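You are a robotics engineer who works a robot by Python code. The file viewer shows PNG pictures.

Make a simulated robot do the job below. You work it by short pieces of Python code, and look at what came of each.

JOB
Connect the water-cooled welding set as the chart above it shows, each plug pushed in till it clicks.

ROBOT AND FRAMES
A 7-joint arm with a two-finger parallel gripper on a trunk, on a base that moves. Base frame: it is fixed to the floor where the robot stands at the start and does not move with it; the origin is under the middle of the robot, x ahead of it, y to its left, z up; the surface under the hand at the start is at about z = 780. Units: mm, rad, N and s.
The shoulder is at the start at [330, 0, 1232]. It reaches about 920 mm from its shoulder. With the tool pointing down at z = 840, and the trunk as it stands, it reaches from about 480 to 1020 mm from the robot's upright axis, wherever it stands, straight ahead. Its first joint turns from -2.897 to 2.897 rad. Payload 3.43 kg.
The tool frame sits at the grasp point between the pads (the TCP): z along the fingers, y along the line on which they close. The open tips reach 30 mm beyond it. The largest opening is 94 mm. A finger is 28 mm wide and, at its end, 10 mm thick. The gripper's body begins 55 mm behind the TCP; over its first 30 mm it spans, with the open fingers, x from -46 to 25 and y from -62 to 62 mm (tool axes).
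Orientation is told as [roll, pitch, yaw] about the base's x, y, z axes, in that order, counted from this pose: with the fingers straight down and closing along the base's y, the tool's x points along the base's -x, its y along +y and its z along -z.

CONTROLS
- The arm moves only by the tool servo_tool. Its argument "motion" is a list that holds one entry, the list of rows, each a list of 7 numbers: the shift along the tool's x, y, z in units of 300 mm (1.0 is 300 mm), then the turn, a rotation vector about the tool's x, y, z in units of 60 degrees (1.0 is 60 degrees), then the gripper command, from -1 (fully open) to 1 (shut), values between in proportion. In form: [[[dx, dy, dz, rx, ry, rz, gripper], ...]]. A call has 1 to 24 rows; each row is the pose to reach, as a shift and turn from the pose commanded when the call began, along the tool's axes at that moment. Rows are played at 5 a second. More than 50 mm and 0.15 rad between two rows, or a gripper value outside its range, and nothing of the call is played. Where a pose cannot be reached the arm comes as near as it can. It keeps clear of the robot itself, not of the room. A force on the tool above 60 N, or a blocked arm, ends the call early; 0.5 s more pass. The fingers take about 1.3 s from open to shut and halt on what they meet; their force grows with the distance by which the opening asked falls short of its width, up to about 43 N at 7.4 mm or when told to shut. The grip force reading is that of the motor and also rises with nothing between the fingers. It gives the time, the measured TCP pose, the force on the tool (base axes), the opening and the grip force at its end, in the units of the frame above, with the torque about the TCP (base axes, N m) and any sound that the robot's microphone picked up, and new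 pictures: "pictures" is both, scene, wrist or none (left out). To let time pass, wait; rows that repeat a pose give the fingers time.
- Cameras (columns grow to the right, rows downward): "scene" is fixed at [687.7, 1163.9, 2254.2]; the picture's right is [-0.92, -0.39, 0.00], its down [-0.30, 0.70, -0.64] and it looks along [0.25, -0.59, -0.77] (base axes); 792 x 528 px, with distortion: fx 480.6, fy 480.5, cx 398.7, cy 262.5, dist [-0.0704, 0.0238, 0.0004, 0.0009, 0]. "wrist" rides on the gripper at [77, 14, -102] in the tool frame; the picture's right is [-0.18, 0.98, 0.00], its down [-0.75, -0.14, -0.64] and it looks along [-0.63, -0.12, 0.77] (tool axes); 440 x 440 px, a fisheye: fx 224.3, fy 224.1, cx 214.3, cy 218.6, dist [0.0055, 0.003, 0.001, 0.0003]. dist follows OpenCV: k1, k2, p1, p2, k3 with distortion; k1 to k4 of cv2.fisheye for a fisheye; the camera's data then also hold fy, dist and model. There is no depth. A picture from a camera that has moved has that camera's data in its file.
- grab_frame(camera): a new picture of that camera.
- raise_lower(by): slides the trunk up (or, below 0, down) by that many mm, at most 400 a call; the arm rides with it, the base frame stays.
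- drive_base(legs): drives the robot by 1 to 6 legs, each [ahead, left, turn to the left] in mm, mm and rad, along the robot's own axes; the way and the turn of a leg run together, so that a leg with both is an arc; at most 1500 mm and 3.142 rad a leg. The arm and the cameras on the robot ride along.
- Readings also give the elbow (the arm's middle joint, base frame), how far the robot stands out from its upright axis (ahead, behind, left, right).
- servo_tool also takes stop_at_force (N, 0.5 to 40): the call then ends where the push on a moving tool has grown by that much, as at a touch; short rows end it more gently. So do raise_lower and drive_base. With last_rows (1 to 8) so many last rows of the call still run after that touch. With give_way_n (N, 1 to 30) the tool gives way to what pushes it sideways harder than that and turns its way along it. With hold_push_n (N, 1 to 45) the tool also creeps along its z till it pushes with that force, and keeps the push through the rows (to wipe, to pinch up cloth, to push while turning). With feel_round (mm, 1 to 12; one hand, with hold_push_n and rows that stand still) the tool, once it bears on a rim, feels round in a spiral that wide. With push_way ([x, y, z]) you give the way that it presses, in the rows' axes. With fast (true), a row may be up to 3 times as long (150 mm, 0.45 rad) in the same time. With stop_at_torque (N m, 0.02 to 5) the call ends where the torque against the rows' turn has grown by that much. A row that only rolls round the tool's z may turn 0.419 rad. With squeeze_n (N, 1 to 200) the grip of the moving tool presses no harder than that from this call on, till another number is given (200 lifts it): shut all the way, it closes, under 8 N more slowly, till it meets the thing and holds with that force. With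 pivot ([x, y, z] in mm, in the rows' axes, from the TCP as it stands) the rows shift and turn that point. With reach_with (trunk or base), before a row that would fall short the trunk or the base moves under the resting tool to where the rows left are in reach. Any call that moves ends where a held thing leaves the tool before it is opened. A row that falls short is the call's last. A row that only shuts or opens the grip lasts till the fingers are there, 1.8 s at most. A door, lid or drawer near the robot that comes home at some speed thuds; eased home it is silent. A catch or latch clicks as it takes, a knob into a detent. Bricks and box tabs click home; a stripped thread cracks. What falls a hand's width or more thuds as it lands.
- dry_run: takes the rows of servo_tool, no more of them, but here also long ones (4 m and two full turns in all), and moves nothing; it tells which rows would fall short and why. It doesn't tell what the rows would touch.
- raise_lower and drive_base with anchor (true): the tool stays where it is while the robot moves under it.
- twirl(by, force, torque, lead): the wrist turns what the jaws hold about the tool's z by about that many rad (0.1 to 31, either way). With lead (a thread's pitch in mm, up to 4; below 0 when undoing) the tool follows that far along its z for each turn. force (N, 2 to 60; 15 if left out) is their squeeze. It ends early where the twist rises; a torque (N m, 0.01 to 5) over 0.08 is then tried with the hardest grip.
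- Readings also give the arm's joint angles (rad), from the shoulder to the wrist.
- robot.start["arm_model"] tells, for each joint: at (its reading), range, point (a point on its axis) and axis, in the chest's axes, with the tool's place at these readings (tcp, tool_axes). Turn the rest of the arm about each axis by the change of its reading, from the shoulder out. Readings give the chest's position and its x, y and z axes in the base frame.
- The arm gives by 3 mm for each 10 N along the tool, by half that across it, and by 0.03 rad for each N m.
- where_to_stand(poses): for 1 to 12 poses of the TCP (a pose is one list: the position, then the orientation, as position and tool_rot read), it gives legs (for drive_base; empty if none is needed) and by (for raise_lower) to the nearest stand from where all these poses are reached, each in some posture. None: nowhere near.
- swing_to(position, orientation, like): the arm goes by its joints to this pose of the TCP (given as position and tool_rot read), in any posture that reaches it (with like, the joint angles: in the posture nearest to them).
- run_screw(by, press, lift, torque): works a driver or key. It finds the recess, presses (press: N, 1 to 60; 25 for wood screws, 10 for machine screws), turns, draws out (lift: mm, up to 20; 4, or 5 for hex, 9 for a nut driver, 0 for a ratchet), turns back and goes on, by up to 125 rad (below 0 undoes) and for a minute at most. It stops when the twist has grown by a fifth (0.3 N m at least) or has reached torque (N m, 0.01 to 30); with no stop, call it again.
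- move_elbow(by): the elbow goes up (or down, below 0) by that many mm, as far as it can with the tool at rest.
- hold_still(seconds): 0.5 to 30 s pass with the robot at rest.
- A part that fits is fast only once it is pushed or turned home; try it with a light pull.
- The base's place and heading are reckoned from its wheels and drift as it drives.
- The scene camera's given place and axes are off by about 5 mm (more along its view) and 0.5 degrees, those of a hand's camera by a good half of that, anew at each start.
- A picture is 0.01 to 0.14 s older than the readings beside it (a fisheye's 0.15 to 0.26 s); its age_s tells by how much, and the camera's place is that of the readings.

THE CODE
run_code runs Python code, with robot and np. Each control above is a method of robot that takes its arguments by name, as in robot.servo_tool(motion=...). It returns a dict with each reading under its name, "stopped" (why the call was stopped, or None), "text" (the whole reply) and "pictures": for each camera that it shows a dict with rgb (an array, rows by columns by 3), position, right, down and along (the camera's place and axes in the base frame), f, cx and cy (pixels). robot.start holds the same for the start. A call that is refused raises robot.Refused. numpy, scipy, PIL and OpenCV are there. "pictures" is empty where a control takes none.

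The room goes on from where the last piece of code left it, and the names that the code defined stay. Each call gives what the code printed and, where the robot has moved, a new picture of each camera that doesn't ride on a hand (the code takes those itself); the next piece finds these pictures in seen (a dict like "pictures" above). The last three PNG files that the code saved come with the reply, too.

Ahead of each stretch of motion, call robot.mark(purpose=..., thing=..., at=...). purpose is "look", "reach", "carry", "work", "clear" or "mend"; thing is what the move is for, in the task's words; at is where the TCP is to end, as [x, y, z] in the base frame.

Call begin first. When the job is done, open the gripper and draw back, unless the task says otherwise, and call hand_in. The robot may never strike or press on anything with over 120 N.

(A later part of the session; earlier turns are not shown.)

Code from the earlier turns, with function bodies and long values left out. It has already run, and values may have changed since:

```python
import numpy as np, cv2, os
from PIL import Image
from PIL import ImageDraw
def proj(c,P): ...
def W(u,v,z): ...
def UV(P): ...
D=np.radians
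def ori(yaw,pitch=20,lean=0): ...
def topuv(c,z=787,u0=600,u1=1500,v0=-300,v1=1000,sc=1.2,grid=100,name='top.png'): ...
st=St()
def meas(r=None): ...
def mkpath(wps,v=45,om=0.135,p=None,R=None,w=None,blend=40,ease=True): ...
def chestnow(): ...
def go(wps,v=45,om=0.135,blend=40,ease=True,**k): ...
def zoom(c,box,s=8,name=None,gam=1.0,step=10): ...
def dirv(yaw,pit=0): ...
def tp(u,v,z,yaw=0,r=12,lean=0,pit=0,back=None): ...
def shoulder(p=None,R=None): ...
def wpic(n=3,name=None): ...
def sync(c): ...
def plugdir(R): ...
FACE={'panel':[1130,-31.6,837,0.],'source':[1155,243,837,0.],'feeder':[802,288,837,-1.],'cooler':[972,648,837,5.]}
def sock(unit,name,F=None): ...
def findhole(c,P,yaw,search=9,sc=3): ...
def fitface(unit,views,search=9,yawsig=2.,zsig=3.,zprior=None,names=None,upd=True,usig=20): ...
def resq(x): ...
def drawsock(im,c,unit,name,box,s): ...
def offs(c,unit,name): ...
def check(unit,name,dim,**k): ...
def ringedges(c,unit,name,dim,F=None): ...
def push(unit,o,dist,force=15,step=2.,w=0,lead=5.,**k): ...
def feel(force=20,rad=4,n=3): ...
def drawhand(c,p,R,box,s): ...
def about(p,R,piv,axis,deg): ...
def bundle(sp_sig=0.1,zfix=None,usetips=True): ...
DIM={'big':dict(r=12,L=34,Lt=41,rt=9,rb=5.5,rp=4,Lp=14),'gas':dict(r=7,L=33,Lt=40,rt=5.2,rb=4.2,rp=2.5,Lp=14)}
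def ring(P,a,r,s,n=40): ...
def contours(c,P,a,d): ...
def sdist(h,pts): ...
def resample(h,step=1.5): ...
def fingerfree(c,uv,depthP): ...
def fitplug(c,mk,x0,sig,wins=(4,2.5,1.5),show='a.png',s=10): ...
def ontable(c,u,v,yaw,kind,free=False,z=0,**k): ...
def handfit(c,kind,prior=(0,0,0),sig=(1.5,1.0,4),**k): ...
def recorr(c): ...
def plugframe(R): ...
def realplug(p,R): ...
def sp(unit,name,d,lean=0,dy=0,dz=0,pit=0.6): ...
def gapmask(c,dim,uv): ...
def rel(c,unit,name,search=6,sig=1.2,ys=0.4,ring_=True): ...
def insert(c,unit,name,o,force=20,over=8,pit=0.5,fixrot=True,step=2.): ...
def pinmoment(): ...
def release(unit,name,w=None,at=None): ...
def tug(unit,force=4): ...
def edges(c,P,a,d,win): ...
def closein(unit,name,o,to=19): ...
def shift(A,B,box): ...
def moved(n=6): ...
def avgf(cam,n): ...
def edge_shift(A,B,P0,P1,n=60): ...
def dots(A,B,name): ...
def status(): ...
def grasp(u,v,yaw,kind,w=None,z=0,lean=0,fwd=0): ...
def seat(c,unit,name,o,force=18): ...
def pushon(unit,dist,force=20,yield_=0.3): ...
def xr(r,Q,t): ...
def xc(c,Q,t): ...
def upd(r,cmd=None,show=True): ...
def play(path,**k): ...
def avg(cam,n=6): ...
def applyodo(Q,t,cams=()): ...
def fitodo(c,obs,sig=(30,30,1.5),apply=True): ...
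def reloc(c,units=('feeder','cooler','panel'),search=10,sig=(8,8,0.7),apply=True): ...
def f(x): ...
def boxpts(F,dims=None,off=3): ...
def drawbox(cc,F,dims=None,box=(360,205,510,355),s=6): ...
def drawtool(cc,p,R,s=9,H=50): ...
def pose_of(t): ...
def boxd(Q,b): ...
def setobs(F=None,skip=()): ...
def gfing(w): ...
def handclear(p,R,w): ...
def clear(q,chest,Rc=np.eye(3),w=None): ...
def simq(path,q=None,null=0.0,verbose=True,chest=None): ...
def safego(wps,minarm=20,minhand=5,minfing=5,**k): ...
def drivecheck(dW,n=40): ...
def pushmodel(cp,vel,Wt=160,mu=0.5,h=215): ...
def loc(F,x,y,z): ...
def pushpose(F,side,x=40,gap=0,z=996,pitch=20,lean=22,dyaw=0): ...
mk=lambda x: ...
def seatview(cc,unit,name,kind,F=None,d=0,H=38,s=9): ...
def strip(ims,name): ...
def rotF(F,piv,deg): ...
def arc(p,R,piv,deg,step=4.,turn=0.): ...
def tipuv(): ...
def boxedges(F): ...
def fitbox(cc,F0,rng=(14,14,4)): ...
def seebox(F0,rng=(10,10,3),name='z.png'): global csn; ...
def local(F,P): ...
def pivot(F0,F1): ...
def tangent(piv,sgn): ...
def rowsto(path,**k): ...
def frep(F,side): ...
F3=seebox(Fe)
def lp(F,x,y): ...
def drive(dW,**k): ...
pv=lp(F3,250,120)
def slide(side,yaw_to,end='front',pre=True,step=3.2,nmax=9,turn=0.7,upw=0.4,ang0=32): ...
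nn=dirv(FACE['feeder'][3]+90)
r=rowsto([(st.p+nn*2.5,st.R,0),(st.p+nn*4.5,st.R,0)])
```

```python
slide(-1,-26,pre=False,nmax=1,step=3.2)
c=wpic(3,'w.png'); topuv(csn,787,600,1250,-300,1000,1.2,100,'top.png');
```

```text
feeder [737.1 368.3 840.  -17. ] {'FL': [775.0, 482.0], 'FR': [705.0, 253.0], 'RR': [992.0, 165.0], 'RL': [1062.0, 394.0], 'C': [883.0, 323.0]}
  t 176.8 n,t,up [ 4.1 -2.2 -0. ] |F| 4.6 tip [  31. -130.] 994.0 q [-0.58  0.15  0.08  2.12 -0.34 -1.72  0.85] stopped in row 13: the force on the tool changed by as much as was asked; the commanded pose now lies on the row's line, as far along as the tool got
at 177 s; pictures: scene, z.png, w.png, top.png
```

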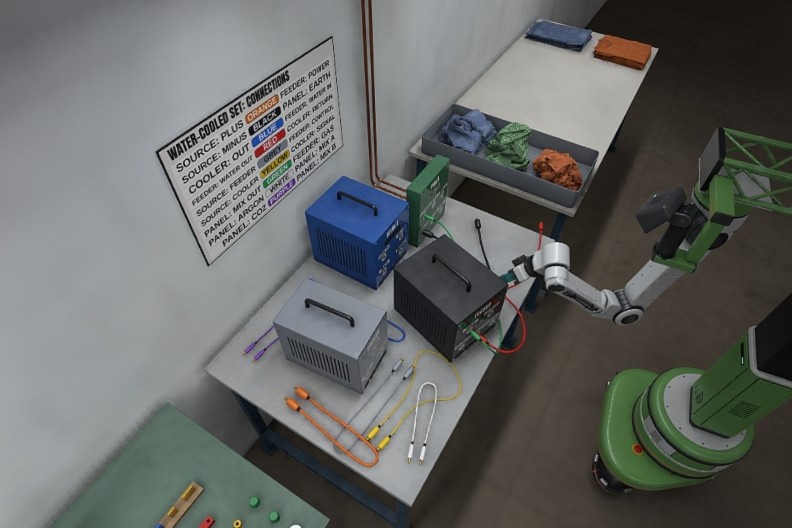

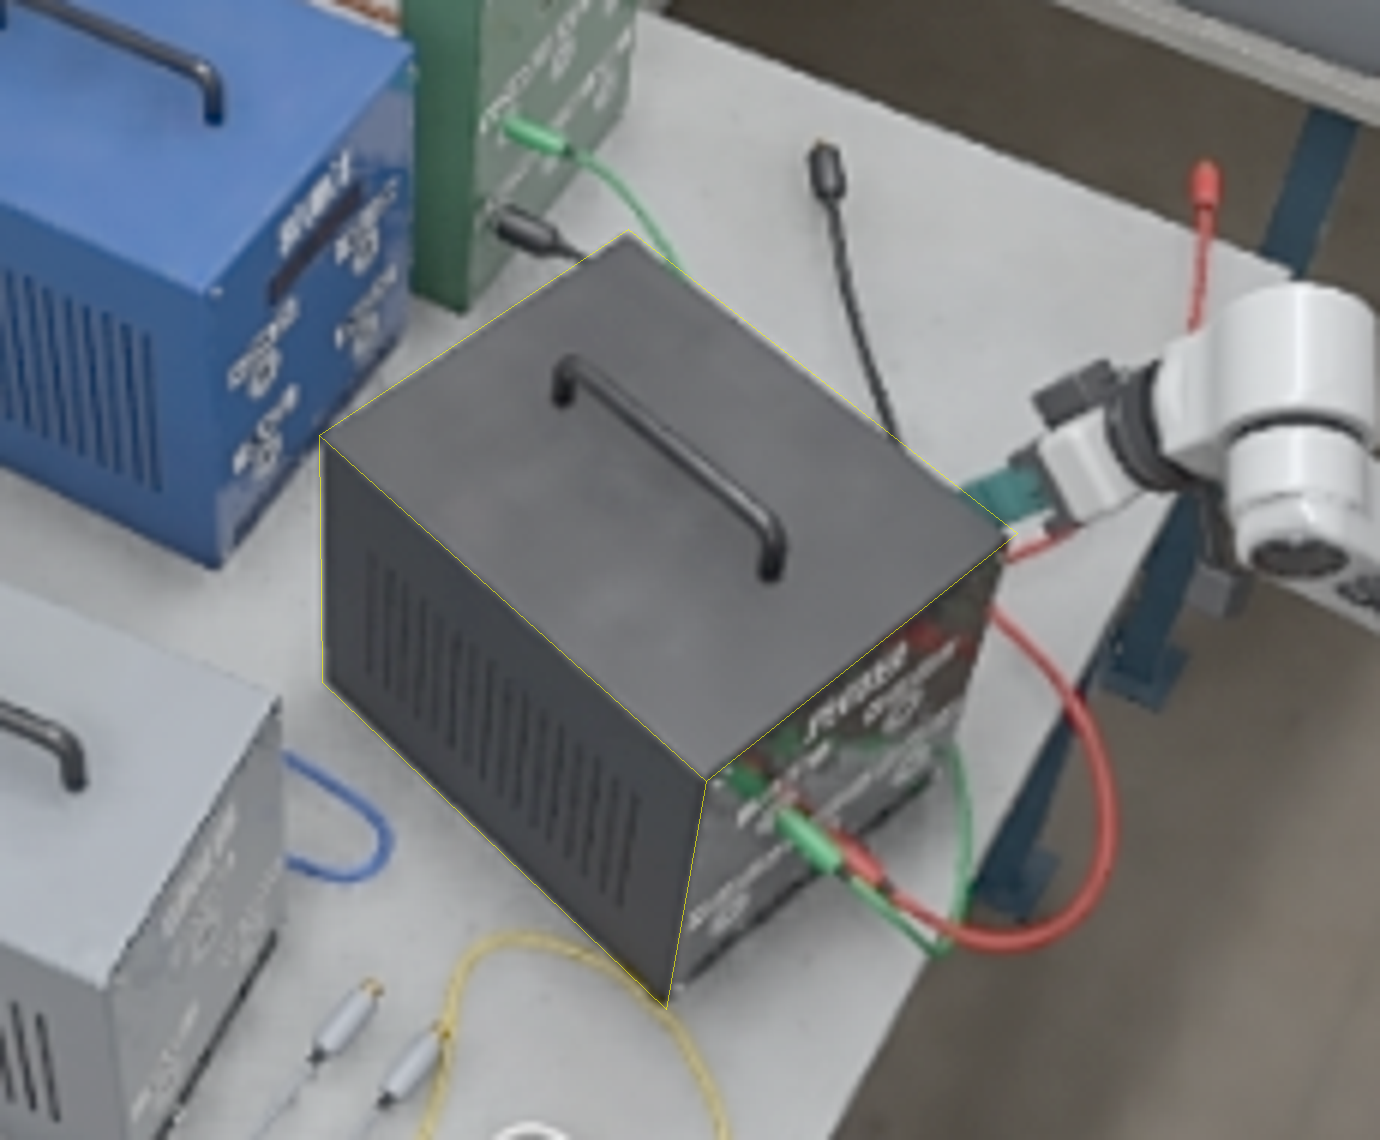

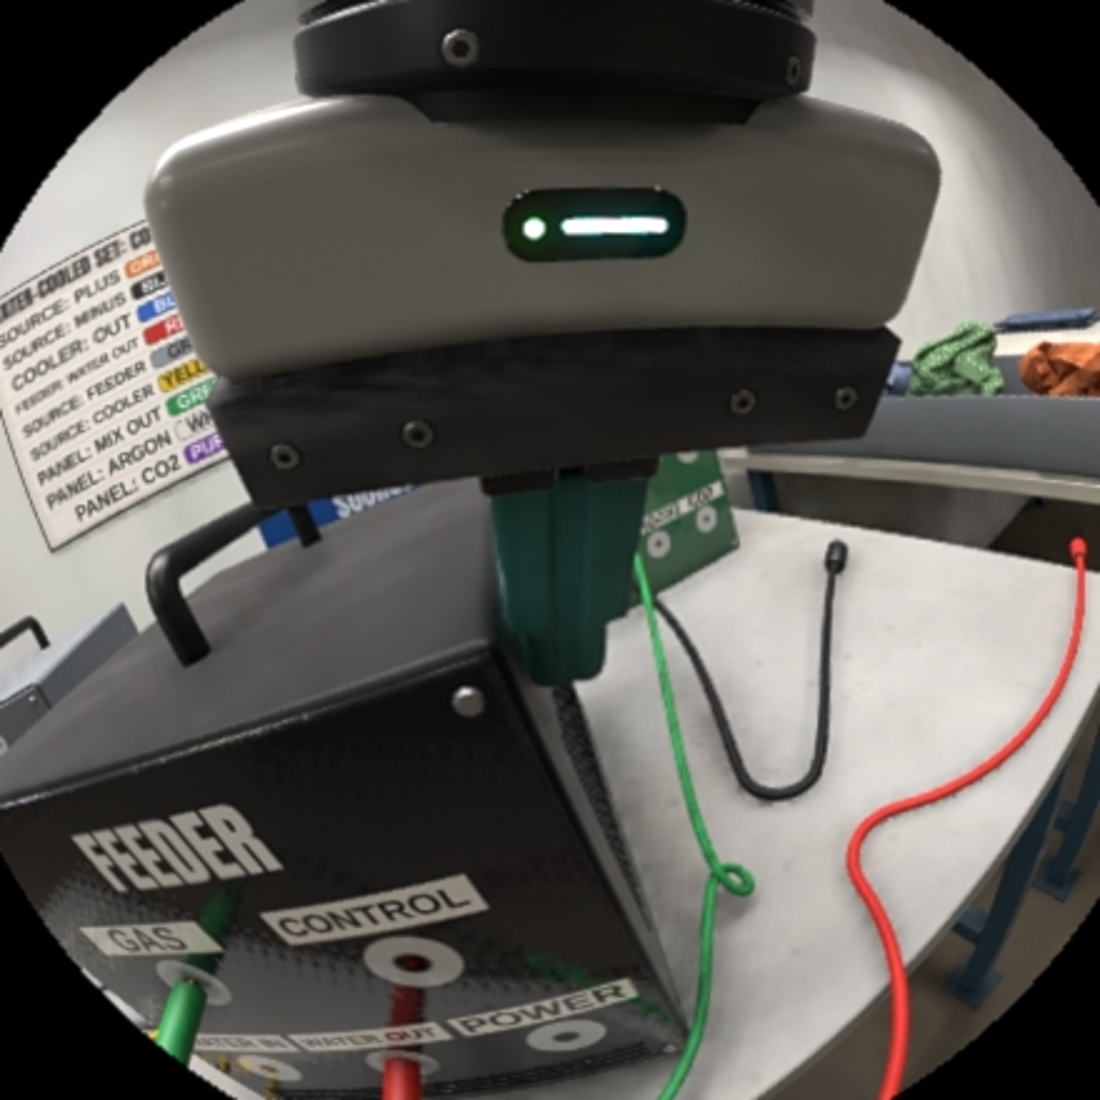

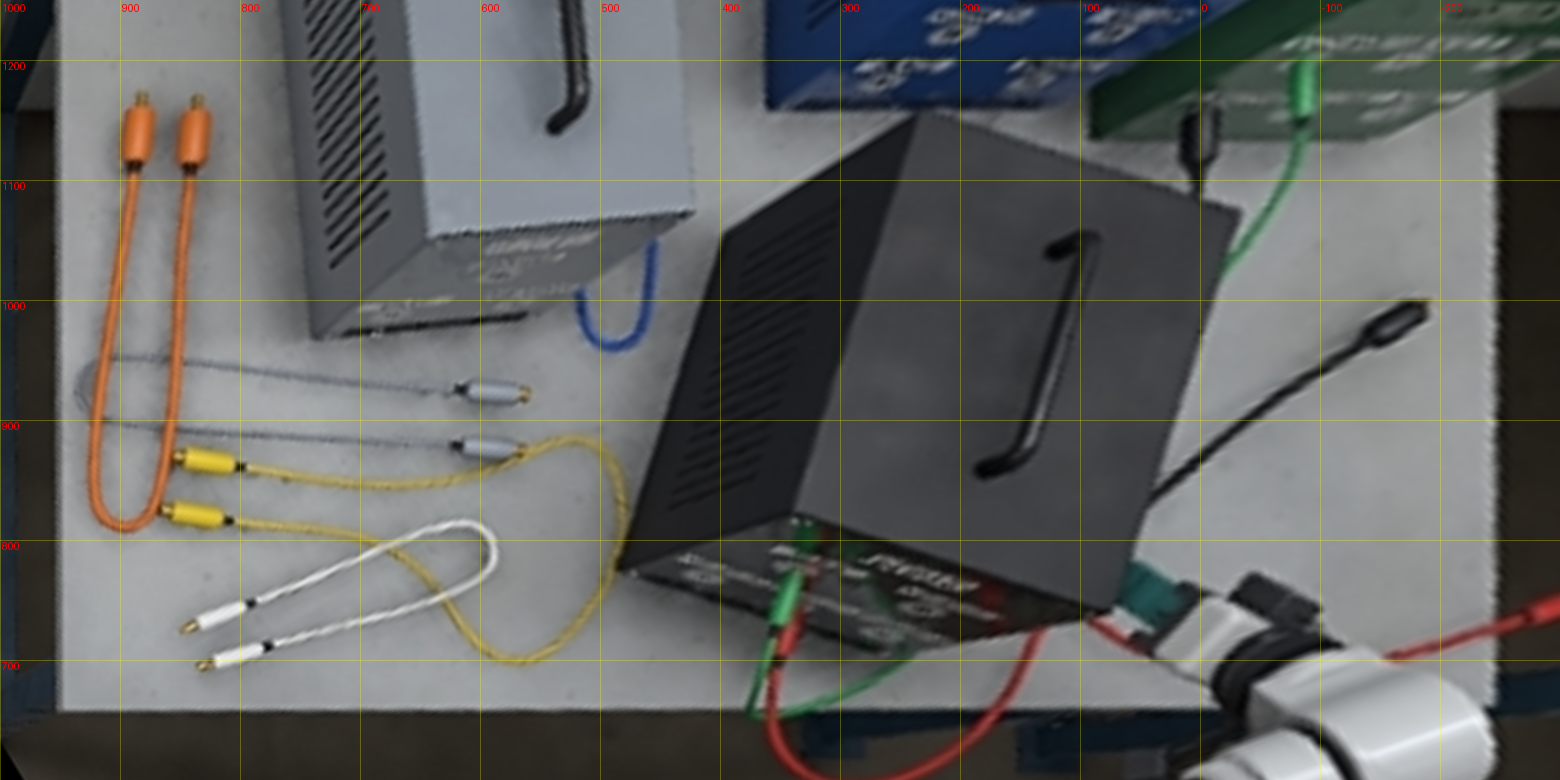

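```python
def slide(side,yaw_to,end='front',step=3.7,nmax=9,turn=0.7,drift=0.07):
    F=FACE['feeder']; e=1 if end=='front' else -1; sg=side*e; key=('R' if e>0 else 'F')+('R' if side>0 else 'L')
    def axes(F): return -side*dirv(F[3]+90),-e*dirv(F[3])
    def fr(F): f=-np.array(st.r['contact_force']); nn,tt=axes(F); return np.array([f@nn,f@tt,f[2]])
    if np.linalg.norm(fr(F))<16:
        nn,tt=axes(F); rows=[]; p1=st.p
        if fr(F)[0]<2.5: st.p,st.R=meas(); gap=abs(local(F,tipuv())[1])-130; p1=st.p+nn*gap; rows=[(st.p+nn*gap*0.6,st.R,0)]
        r=rowsto(rows+[(p1+nn*a+tt*b+[0,0,h],st.R,0) for a,b,h in((3.5,0,0),(6.5,1.2,0.8),(9.5,3,2))],stop_at_force=40); print('preload',fr(F).round(1),r['stopped'])
        if fr(F)[0]<10: return
    for i in range(nmax):
        rem=(yaw_to-F[3])*sg
        if rem<1.0: break
        f=fr(F); f0=np.linalg.norm(f); nn,tt=axes(F); B=boxpts(F); t0=tipuv(); rad=np.linalg.norm(t0[:2]-B[key]); lead=max(0,44-f0)/2.4
        deg=min(rem+np.degrees(lead/rad),np.degrees(23.9*step/rad)); ar=arc(st.p,st.R,B[key],sg*deg,step,turn=turn)[:24]
        cor=(nn*0.25+[0,0,0.2])*lead if f0<36 else tt*np.clip((0.7*f[0]-f[1])/3*0.6,-3,3)+np.array([0,0,np.clip((9-f[2])/3*0.6,-3,2 if t0[2]<1004 else 0)])
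        ar=[(p+cor*min(1,(k+1)/5)+tt*drift*step*max(0,k-5),R,0) for k,(p,R,w) in enumerate(ar)]
        r=rowsto(ar,stop_at_force=float(min(40,max(17,58.5-f0)))); ang=np.degrees(np.linalg.norm((tipuv()-t0)[:2])/rad)
        F=seebox(rotF(F,B[key],sg*ang),rng=(10,10,3)); FACE['feeder']=F; setobs(); lo=local(F,tipuv())
        print('  t',r['time_s'],'n,t,up',fr(F).round(1),'|F|',np.linalg.norm(fr(F)).round(1),'tip',lo.round(),tipuv()[2].round(),'q',np.round(r['joint angles'],2),r['stopped'])
        if r['stopped'] or (lo[0]<16 or lo[0]>284) or tipuv()[2]>1012: break
slide(-1,-29,nmax=1)
c=wpic(3,'w.png'); topuv(csn,787,560,1250,-330,1000,1.2,100,'top.png');
```

```text
preload [18.9 -2.6  1.9] None
feeder [739.7 429.6 840.  -28.7] {'FL': [800.0, 533.0], 'FR': [685.0, 323.0], 'RR': [948.0, 179.0], 'RL': [1063.0, 389.0], 'C': [874.0, 356.0]}
  t 182.7 n,t,up [ 3.9 -1.6 -0.2] |F| 4.2 tip [  30. -131.] 995.0 q [-0.71  0.24 -0.02  1.95 -0.55 -1.84  1.15] stopped in row 22: the force on the tool changed by as much as was asked; the commanded pose now lies on the row's line, as far along as the tool got
at 183 s; pictures: scene, z.png, w.png, top.png
```

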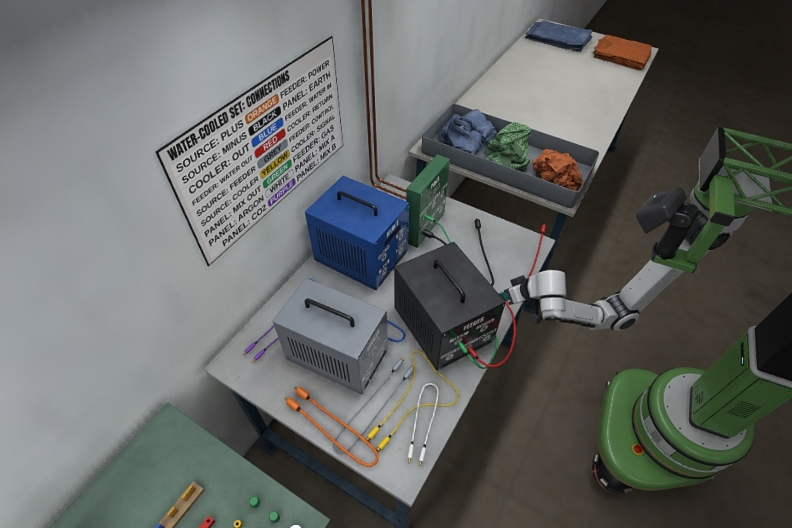

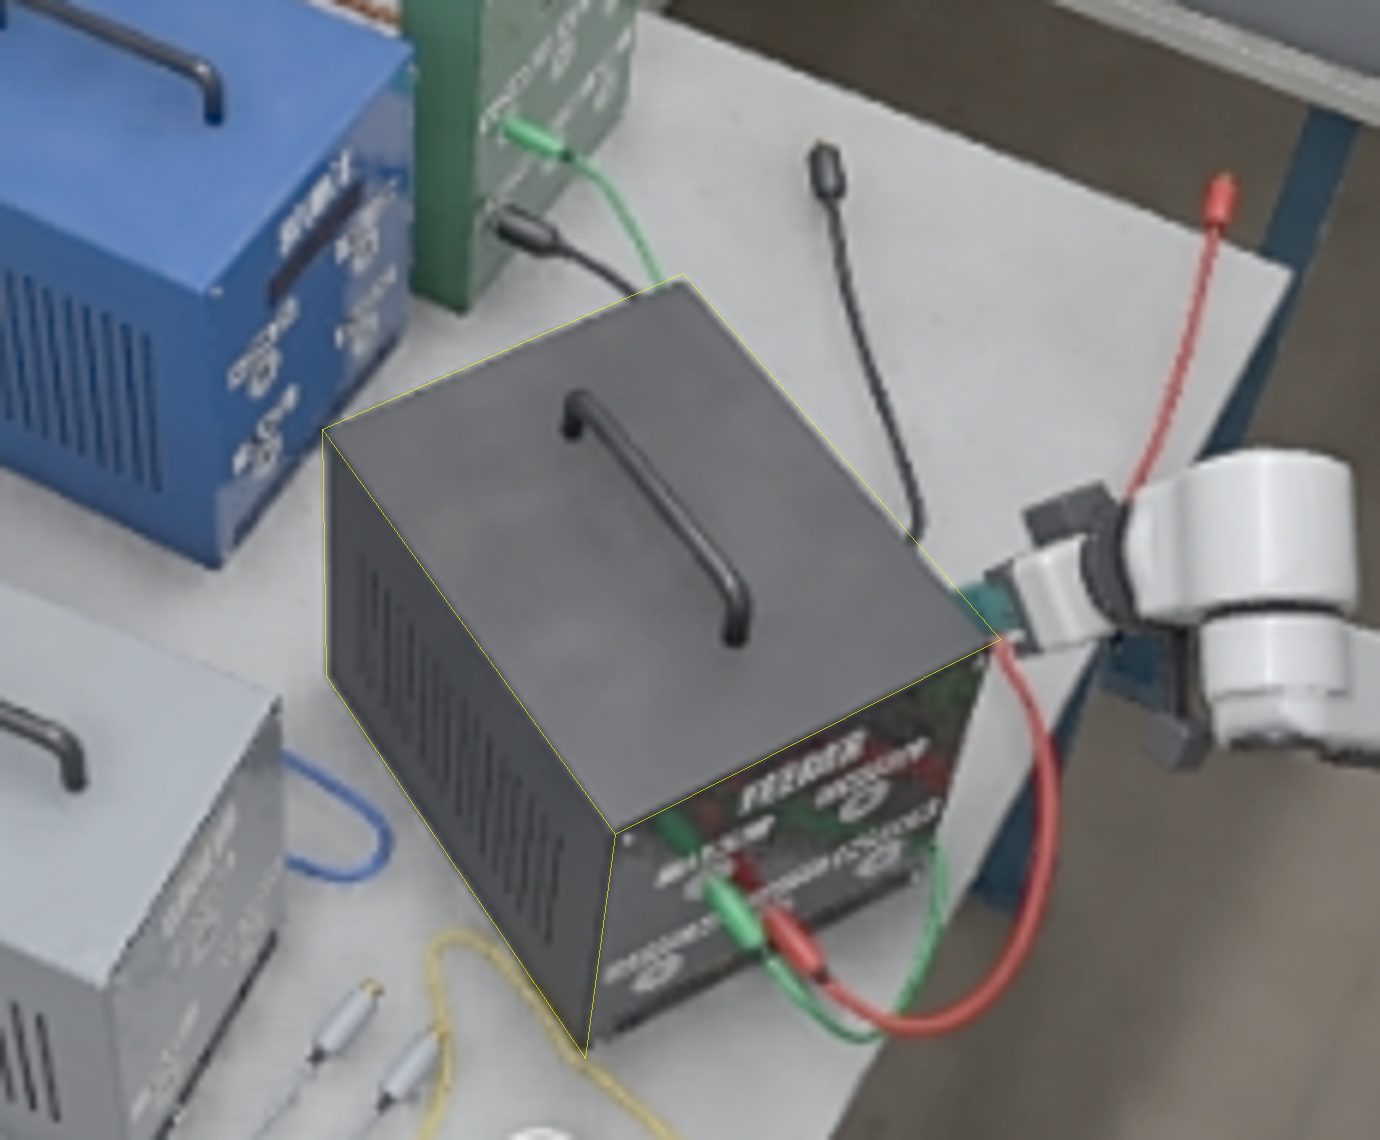

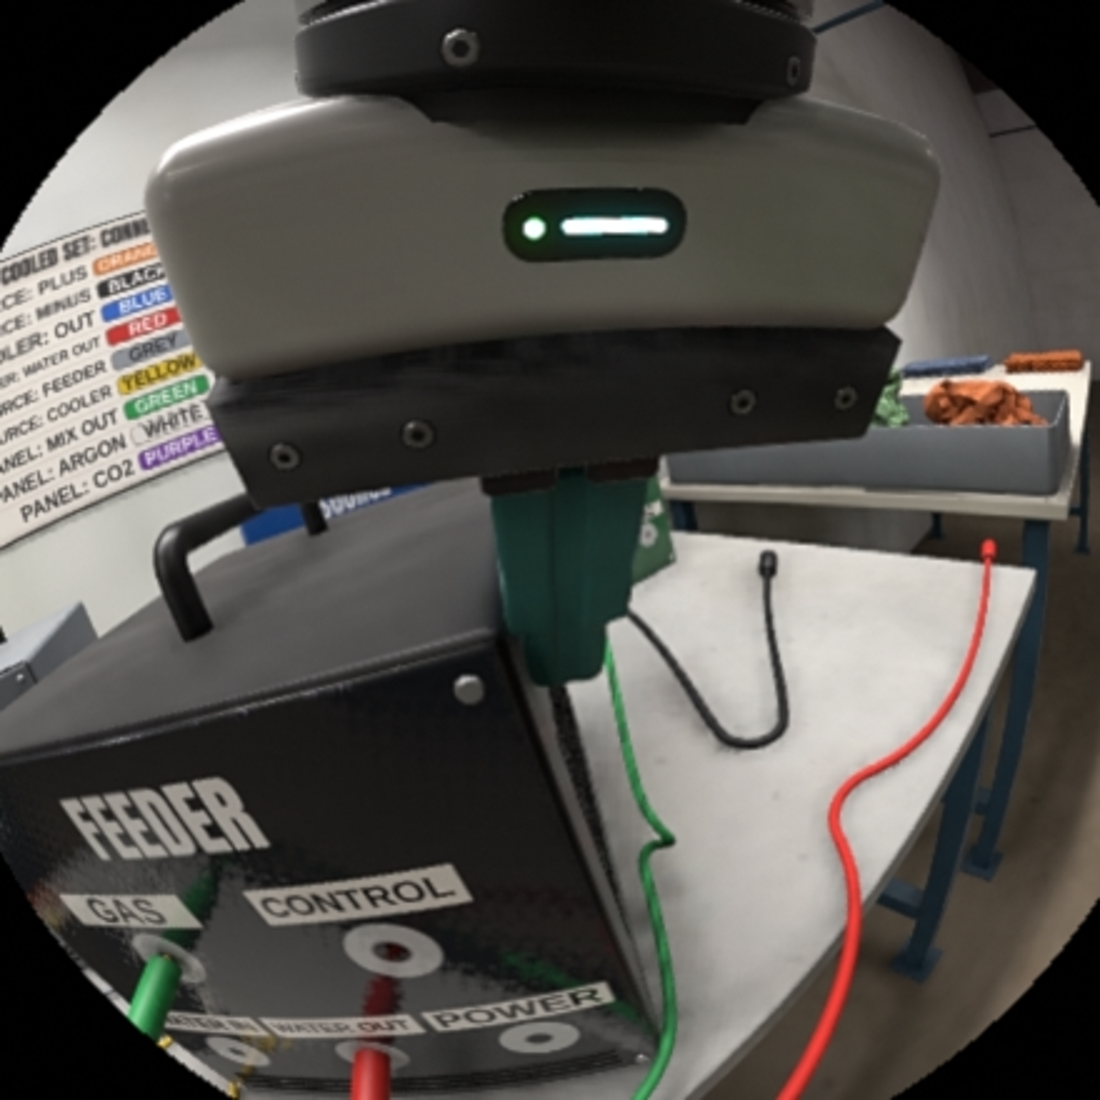

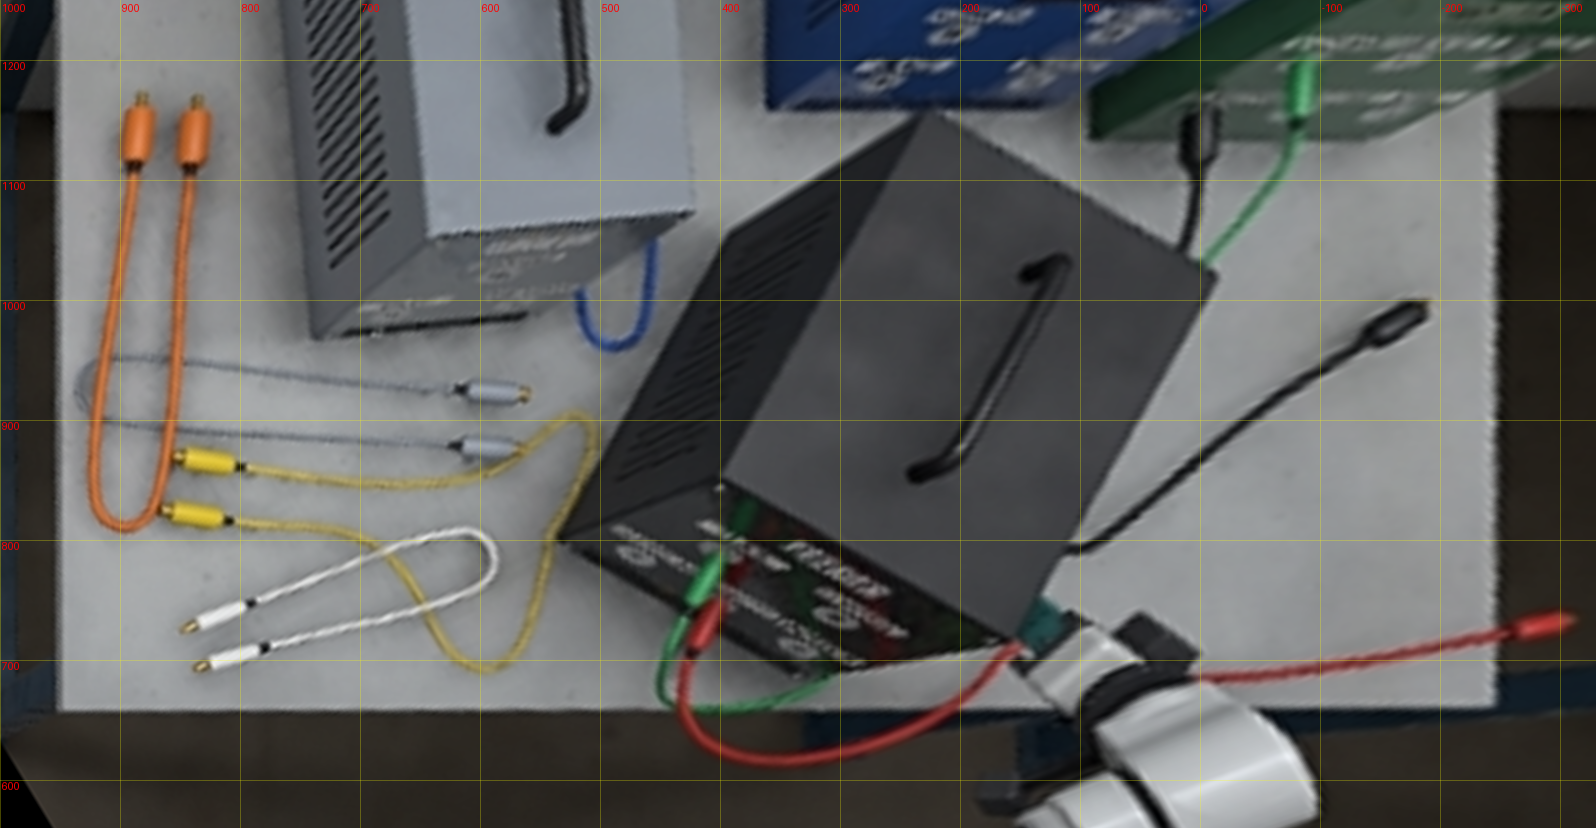

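```python
Fb=FACE['feeder']; nR=-dirv(Fb[3]+90); pm,Rm=meas(); ch0=chestnow()[0]
st.rad=8; st.kind='water'; st.hx=np.zeros(5)
hov=tp(733,-303,790+58,-78,8); g=tp(733,-303,790,-78,8)
wps=[(pm+nR*25+[0,0,3],Rm,0),(W(690,80,1000),ori(-45,28,8),20),(hov[0]+W(-5,50,35),ori(-74,22,0),30),(*hov,30)]
path=mkpath(wps,v=45,blend=25); q=simq(path); q=simq(mkpath([(*g,30)],p=hov[0],R=hov[1],w=30),q)
st.held=16
mid=(W(590,130,930),ori(-12,30,0))
q=simq(mkpath([(*tp(725,-260,850,-70,8),0),(W(650,-60,920),ori(-40,25,0),0),(*mid,0)],p=g[0],R=g[1],w=0),q)
for du,dv in((20,480),(20,560),(60,560),(0,640)):
    dW=W(du,dv,0); a=sp('cooler','RETURN',26); print(du,dv)
    q2=simq(mkpath([(W(760,660,915),ori(0,24,0),0),(a[0]+W(-30,10,12),a[1],0),(*a,0),(*sp('cooler','RETURN',0),0)],p=mid[0]+dW,R=mid[1],w=0),q,chest=ch0+dW)
st.held=0
```

```text
15 rows; end q [ 0.15  0.49  0.64  1.33 -0.54 -1.43  0.73] elb [ 477.   37. 1035.] arm (147, 'feeder', 'fore', 2) hand (26, 'feeder', 'body', 1) fing (23, 'feeder', 0) margin (0.12, 'j6', 3) err 0.0
2 rows; end q [ 0.18  0.47  0.64  1.16 -0.54 -1.28  0.8 ] elb [ 471.   32. 1032.] arm (297, 'feeder', 'upper', 0) hand (356, 'panel', 'body', 0) fing (384, 'panel', 0) margin (0.65, 'j6', 0) err 0.0
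12 rows; end q [-0.63 -0.33  0.09  2.32 -0.38 -1.64  0.81] elb [218.  -1. 985.] arm (211, 'feeder', 'fore', 9) hand (151, 'feeder', 'body', 11) fing (188, 'feeder', 11) margin (0.25, 'j4', 10) err 0.0
20 480
10 rows; end q [-0.21  0.63  0.32  1.04 -0.18 -1.25 -0.02] elb [ 531.  614. 1069.] arm (29, 'feeder', 'wristax', 7) hand (9, 'cooler', 'body', 9) fing (6, 'cooler', 9) margin (0.3, 'j4', 0) err 0.0
20 560
10 rows; end q [-0.12  0.64  0.42  1.05 -0.17 -1.26 -0.21] elb [ 542.  670. 1072.] arm (29, 'feeder', 'wristax', 7) hand (9, 'cooler', 'body', 9) fing (6, 'cooler', 9) margin (0.29, 'j4', 0) err 0.0
60 560
9 rows; end q [-0.2   0.52  0.48  1.27 -0.15 -1.35 -0.22] elb [ 543.  676. 1043.] arm (29, 'feeder', 'wristax', 6) hand (9, 'cooler', 'body', 8) fing (6, 'cooler', 8) margin (0.28, 'j4', 0) err 0.0
0 640
11 rows; end q [ 0.05  0.77  0.46  0.83 -0.18 -1.18 -0.36] elb [ 559.  711. 1106.] arm (29, 'feeder', 'wristax', 8) hand (9, 'cooler', 'body', 10) fing (6, 'cooler', 10) margin (0.27, 'j4', 0) err 0.0
at 183 s; pictures: none, as the robot has not moved
```

```python
st.p,st.R=pm,Rm
robot.mark(purpose='mend',thing='red plug that slid over the edge',at=[float(x) for x in g[0]])
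safego(wps,v=45,blend=25,minfing=0)
c=wpic(3,'w.png'); csn=avg('scene',6)
def airfit(c,cs_,u,v,z,yaw,kind):
    mk=lambda x:(W(x[0],x[1],x[2]),dirv(x[3],x[4]),DIM[kind]); x,im,e=fitplug(c,mk,[u,v,z,yaw,0],[8,8,8,8,10],wins=(7,4,2.5,1.5)); print(x.round(1),round(e,2)); return x,im
x,im=airfit(c,csn,733,-303,790,-78,'water')
uv=proj(csn,W(*x[:3])); box=(int(uv[0]-25),int(uv[1]-18),int(uv[0]+25),int(uv[1]+32)); z=zoom(csn,box,14,gam=0.7,step=1000); d=ImageDraw.Draw(z)
for h in contours(csn,W(*x[:3]),dirv(x[3],x[4]),DIM['water']): d.line([tuple(q) for q in (np.r_[h,h[:1]]-box[:2]+.5)*14],fill=(0,255,255))
strip([im,z],'a.png')
```

```text
15 rows; end q [ 0.15  0.49  0.64  1.33 -0.54 -1.43  0.73] elb [ 477.   37. 1035.] arm (147, 'feeder', 'fore', 2) hand (26, 'feeder', 'body', 1) fing (23, 'feeder', 0) margin (0.12, 'j6', 3) err 0.0
t186.5 S [ 734.  -303.1  843.6] F [ 0.1  0.2 -0.9] M [-0.01 -0.02  0.05] w 29.9 0.1 q [ 0.22  0.46  0.52  1.33 -0.48 -1.46  0.76] elb [ 466.   27. 1030.] sh [ 279.   59. 1347.] clr (306, 'elb', 'feeder') |  ['stops so far: 2, the hardest at 68 N']
[ 733.5 -308.   782.   -77.9   -4.7] 0.29
at 187 s; pictures: scene, w.png, a.png
```

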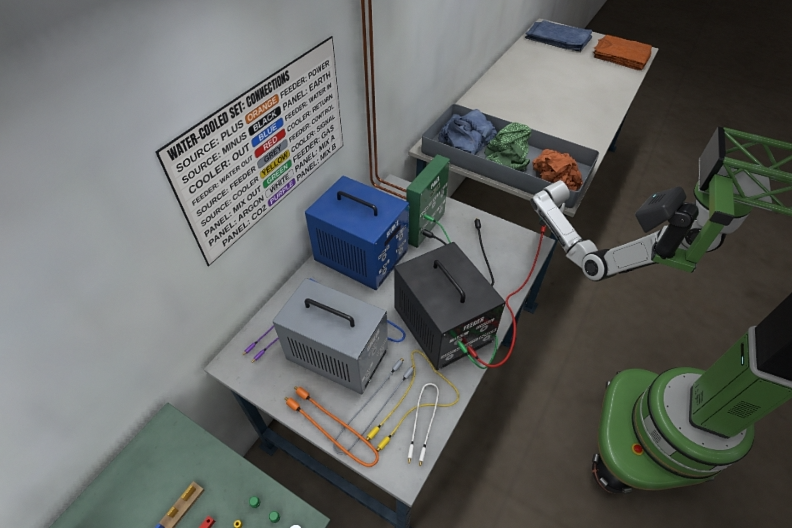

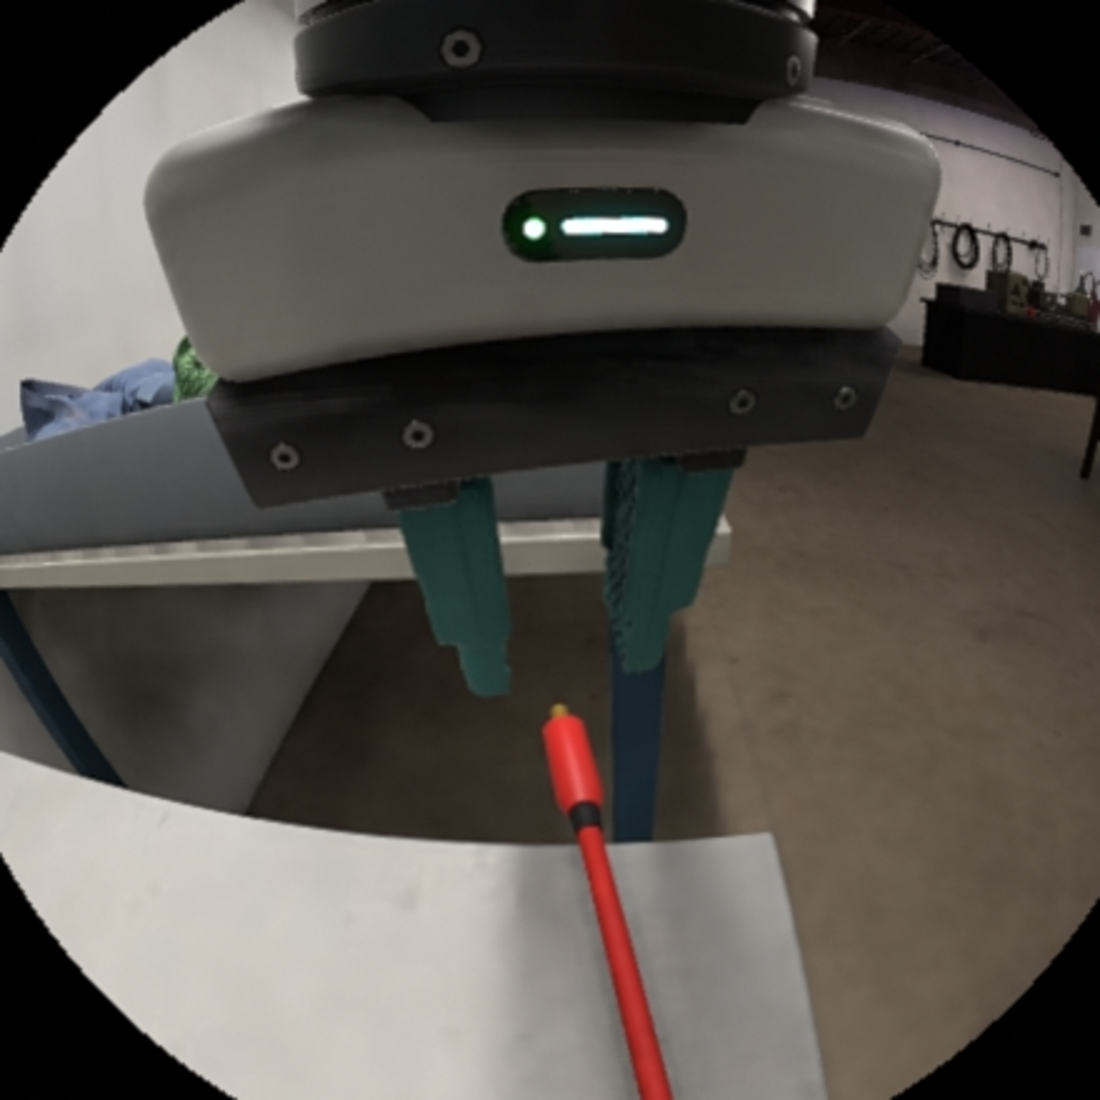

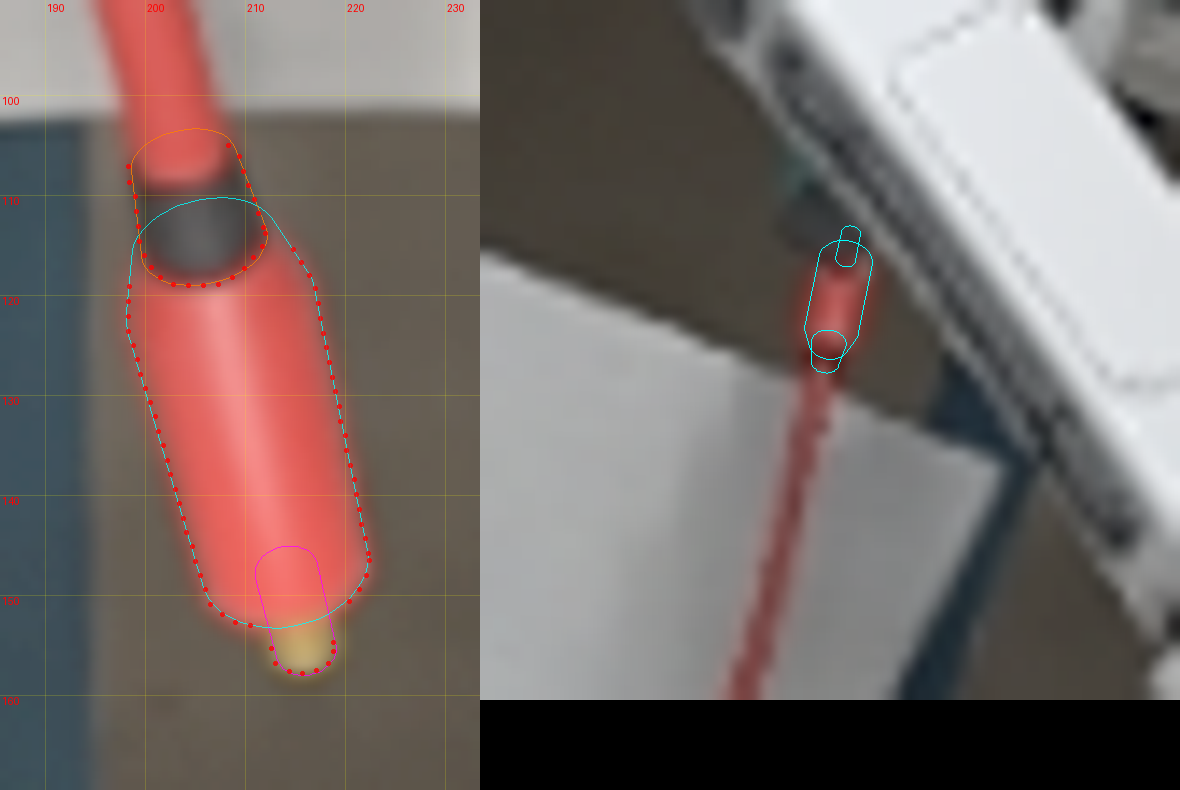

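```python
sync(c); gx=(733.6,-308.6,780.6)
go([(*tp(gx[0],gx[1],gx[2]+28,-77.9,8,pit=-4),30),(*tp(*gx,-77.9,8,pit=-4),30)],v=26,blend=8)
print(UV(shoulder()))
play([(st.p,st.R,0)]*3)
c=wpic(3,'w.png'); st.hx,_=handfit(c,'water',prior=(0,0.5,0),sig=(2,1.2,4)); st.held=16
```

```text
t187.7 S [ 734.5 -310.4  780.6] F [-0.   0.3  0.9] M [ 0.04  0.03 -0.01] w 29.9 0.0 q [ 0.29  0.49  0.52  1.11 -0.45 -1.31  0.79] elb [ 476.   12. 1037.] sh [ 279.   59. 1347.] clr (315, 'upper', 'feeder') |  ['stops so far: 2, the hardest at 68 N']
[ 734.47776776 -310.37801732  780.55238726]
t189.5 S [ 733.2 -311.2  780.7] F [-0.1  1.2  0.1] M [ 0.01 -0.03 -0.01] w 14.1 43.1 q [ 0.29  0.49  0.52  1.11 -0.45 -1.31  0.79] elb [ 476.   12. 1037.] sh [ 279.   59. 1347.] clr (315, 'upper', 'feeder') |  ['mean force: [-0.05, 0.17, 0.22]', 'stops so far: 2, the hardest at 68 N']
in hand: along,up,tilt,left,yaw [ 0.1 -0.6 -0.3  0.   0.4] rms 0.32
at 190 s; pictures: scene, w.png, a.png
```

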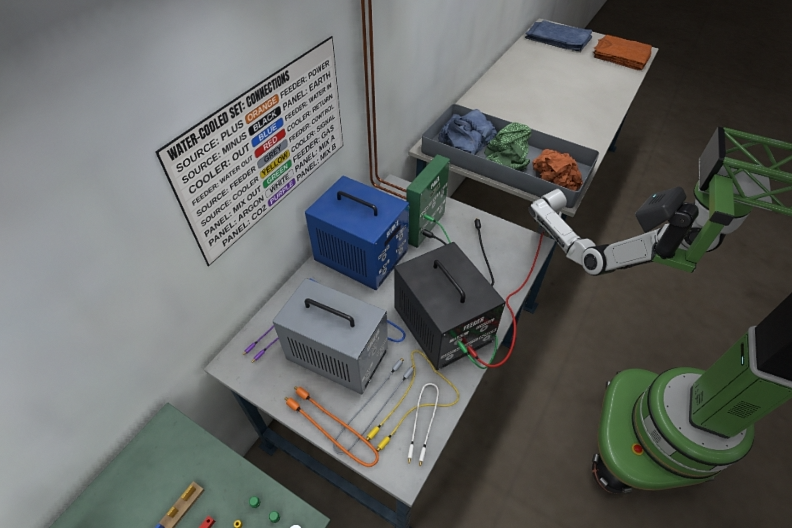

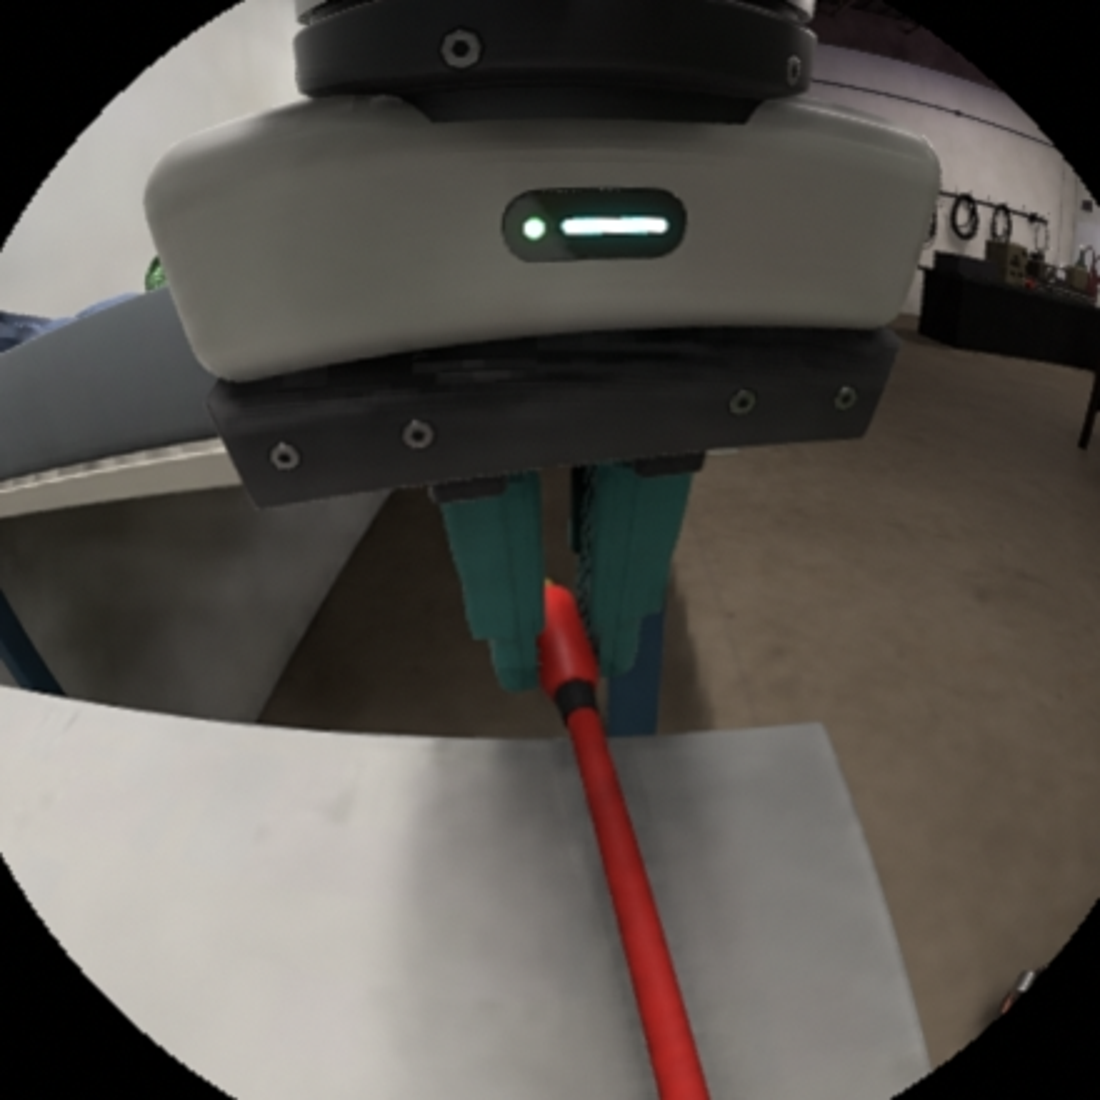

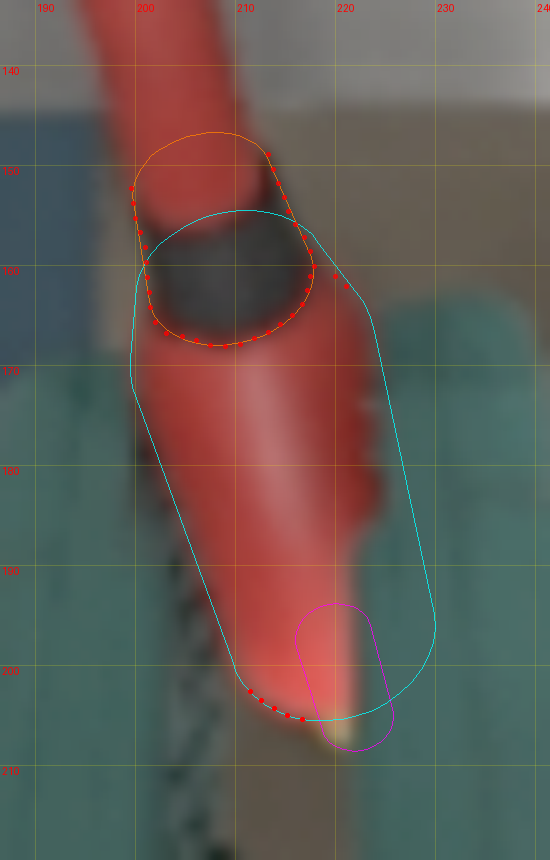

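```python
a=sp('cooler','RETURN',26)
robot.mark(purpose='carry',thing='red plug to COOLER: RETURN',at=[float(x) for x in a[0]])
mid=(W(580,100,945),ori(-12,30,0))
safego([(*tp(727,-280,850,-72,8),0),(W(650,-80,930),ori(-40,25,0),0),(*mid,0)],v=45,blend=35)
dW=W(25,560,0); assert drivecheck(dW)>40
r=drive(dW); assert not r['stopped']
c=wpic(3,'w.png'); reloc(c,('cooler',),12,sig=(8,8,0.7),apply=False)
csn=avg('scene',4); Image.fromarray(csn['rgb']).crop((260,180,660,500)).resize((1400,1120),Image.LANCZOS).save('s.png')
```

```text
12 rows; end q [-0.44 -0.37 -0.01  2.4  -0.37 -1.65  0.7 ] elb [196.   5. 988.] arm (231, 'feeder', 'fore', 9) hand (182, 'feeder', 'body', 11) fing (219, 'feeder', 11) margin (0.16, 'j4', 11) err 0.0
t192.4 S [614.8  90.7 922.5] F [ 0.3  0.1 -0.1] M [ 0.   -0.01 -0.04] w 14.1 42.8 q [-0.42 -0.36 -0.01  2.4  -0.37 -1.64  0.68] elb [196.   8. 990.] sh [ 277.   58. 1348.] clr (236, 'fore', 'feeder') |  ['stops so far: 2, the hardest at 68 N']
drive clearance (61, 'feeder', 'fing', np.float64(0.38))
t195.6 S [645.3 640.5 922.4] F [ 0.1 -0.1  0.1] M [-0.03 -0.05  0.03] w 14.1 43.3 q [-0.42 -0.36 -0.01  2.39 -0.37 -1.64  0.68] elb [226. 563. 986.] sh [ 307.  612. 1349.] clr (286, 'wristax', 'pGAS') |  ['stops so far: 2, the hardest at 68 N']
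[60.9, 564.4, -0.015]
odo fix du,dv,deg,dz [-0.4   4.12  0.24 -0.02] sd [4.91 5.27 0.64] chi 0.4 ['OUT']
at 198 s; pictures: scene, w.png, s.png
```

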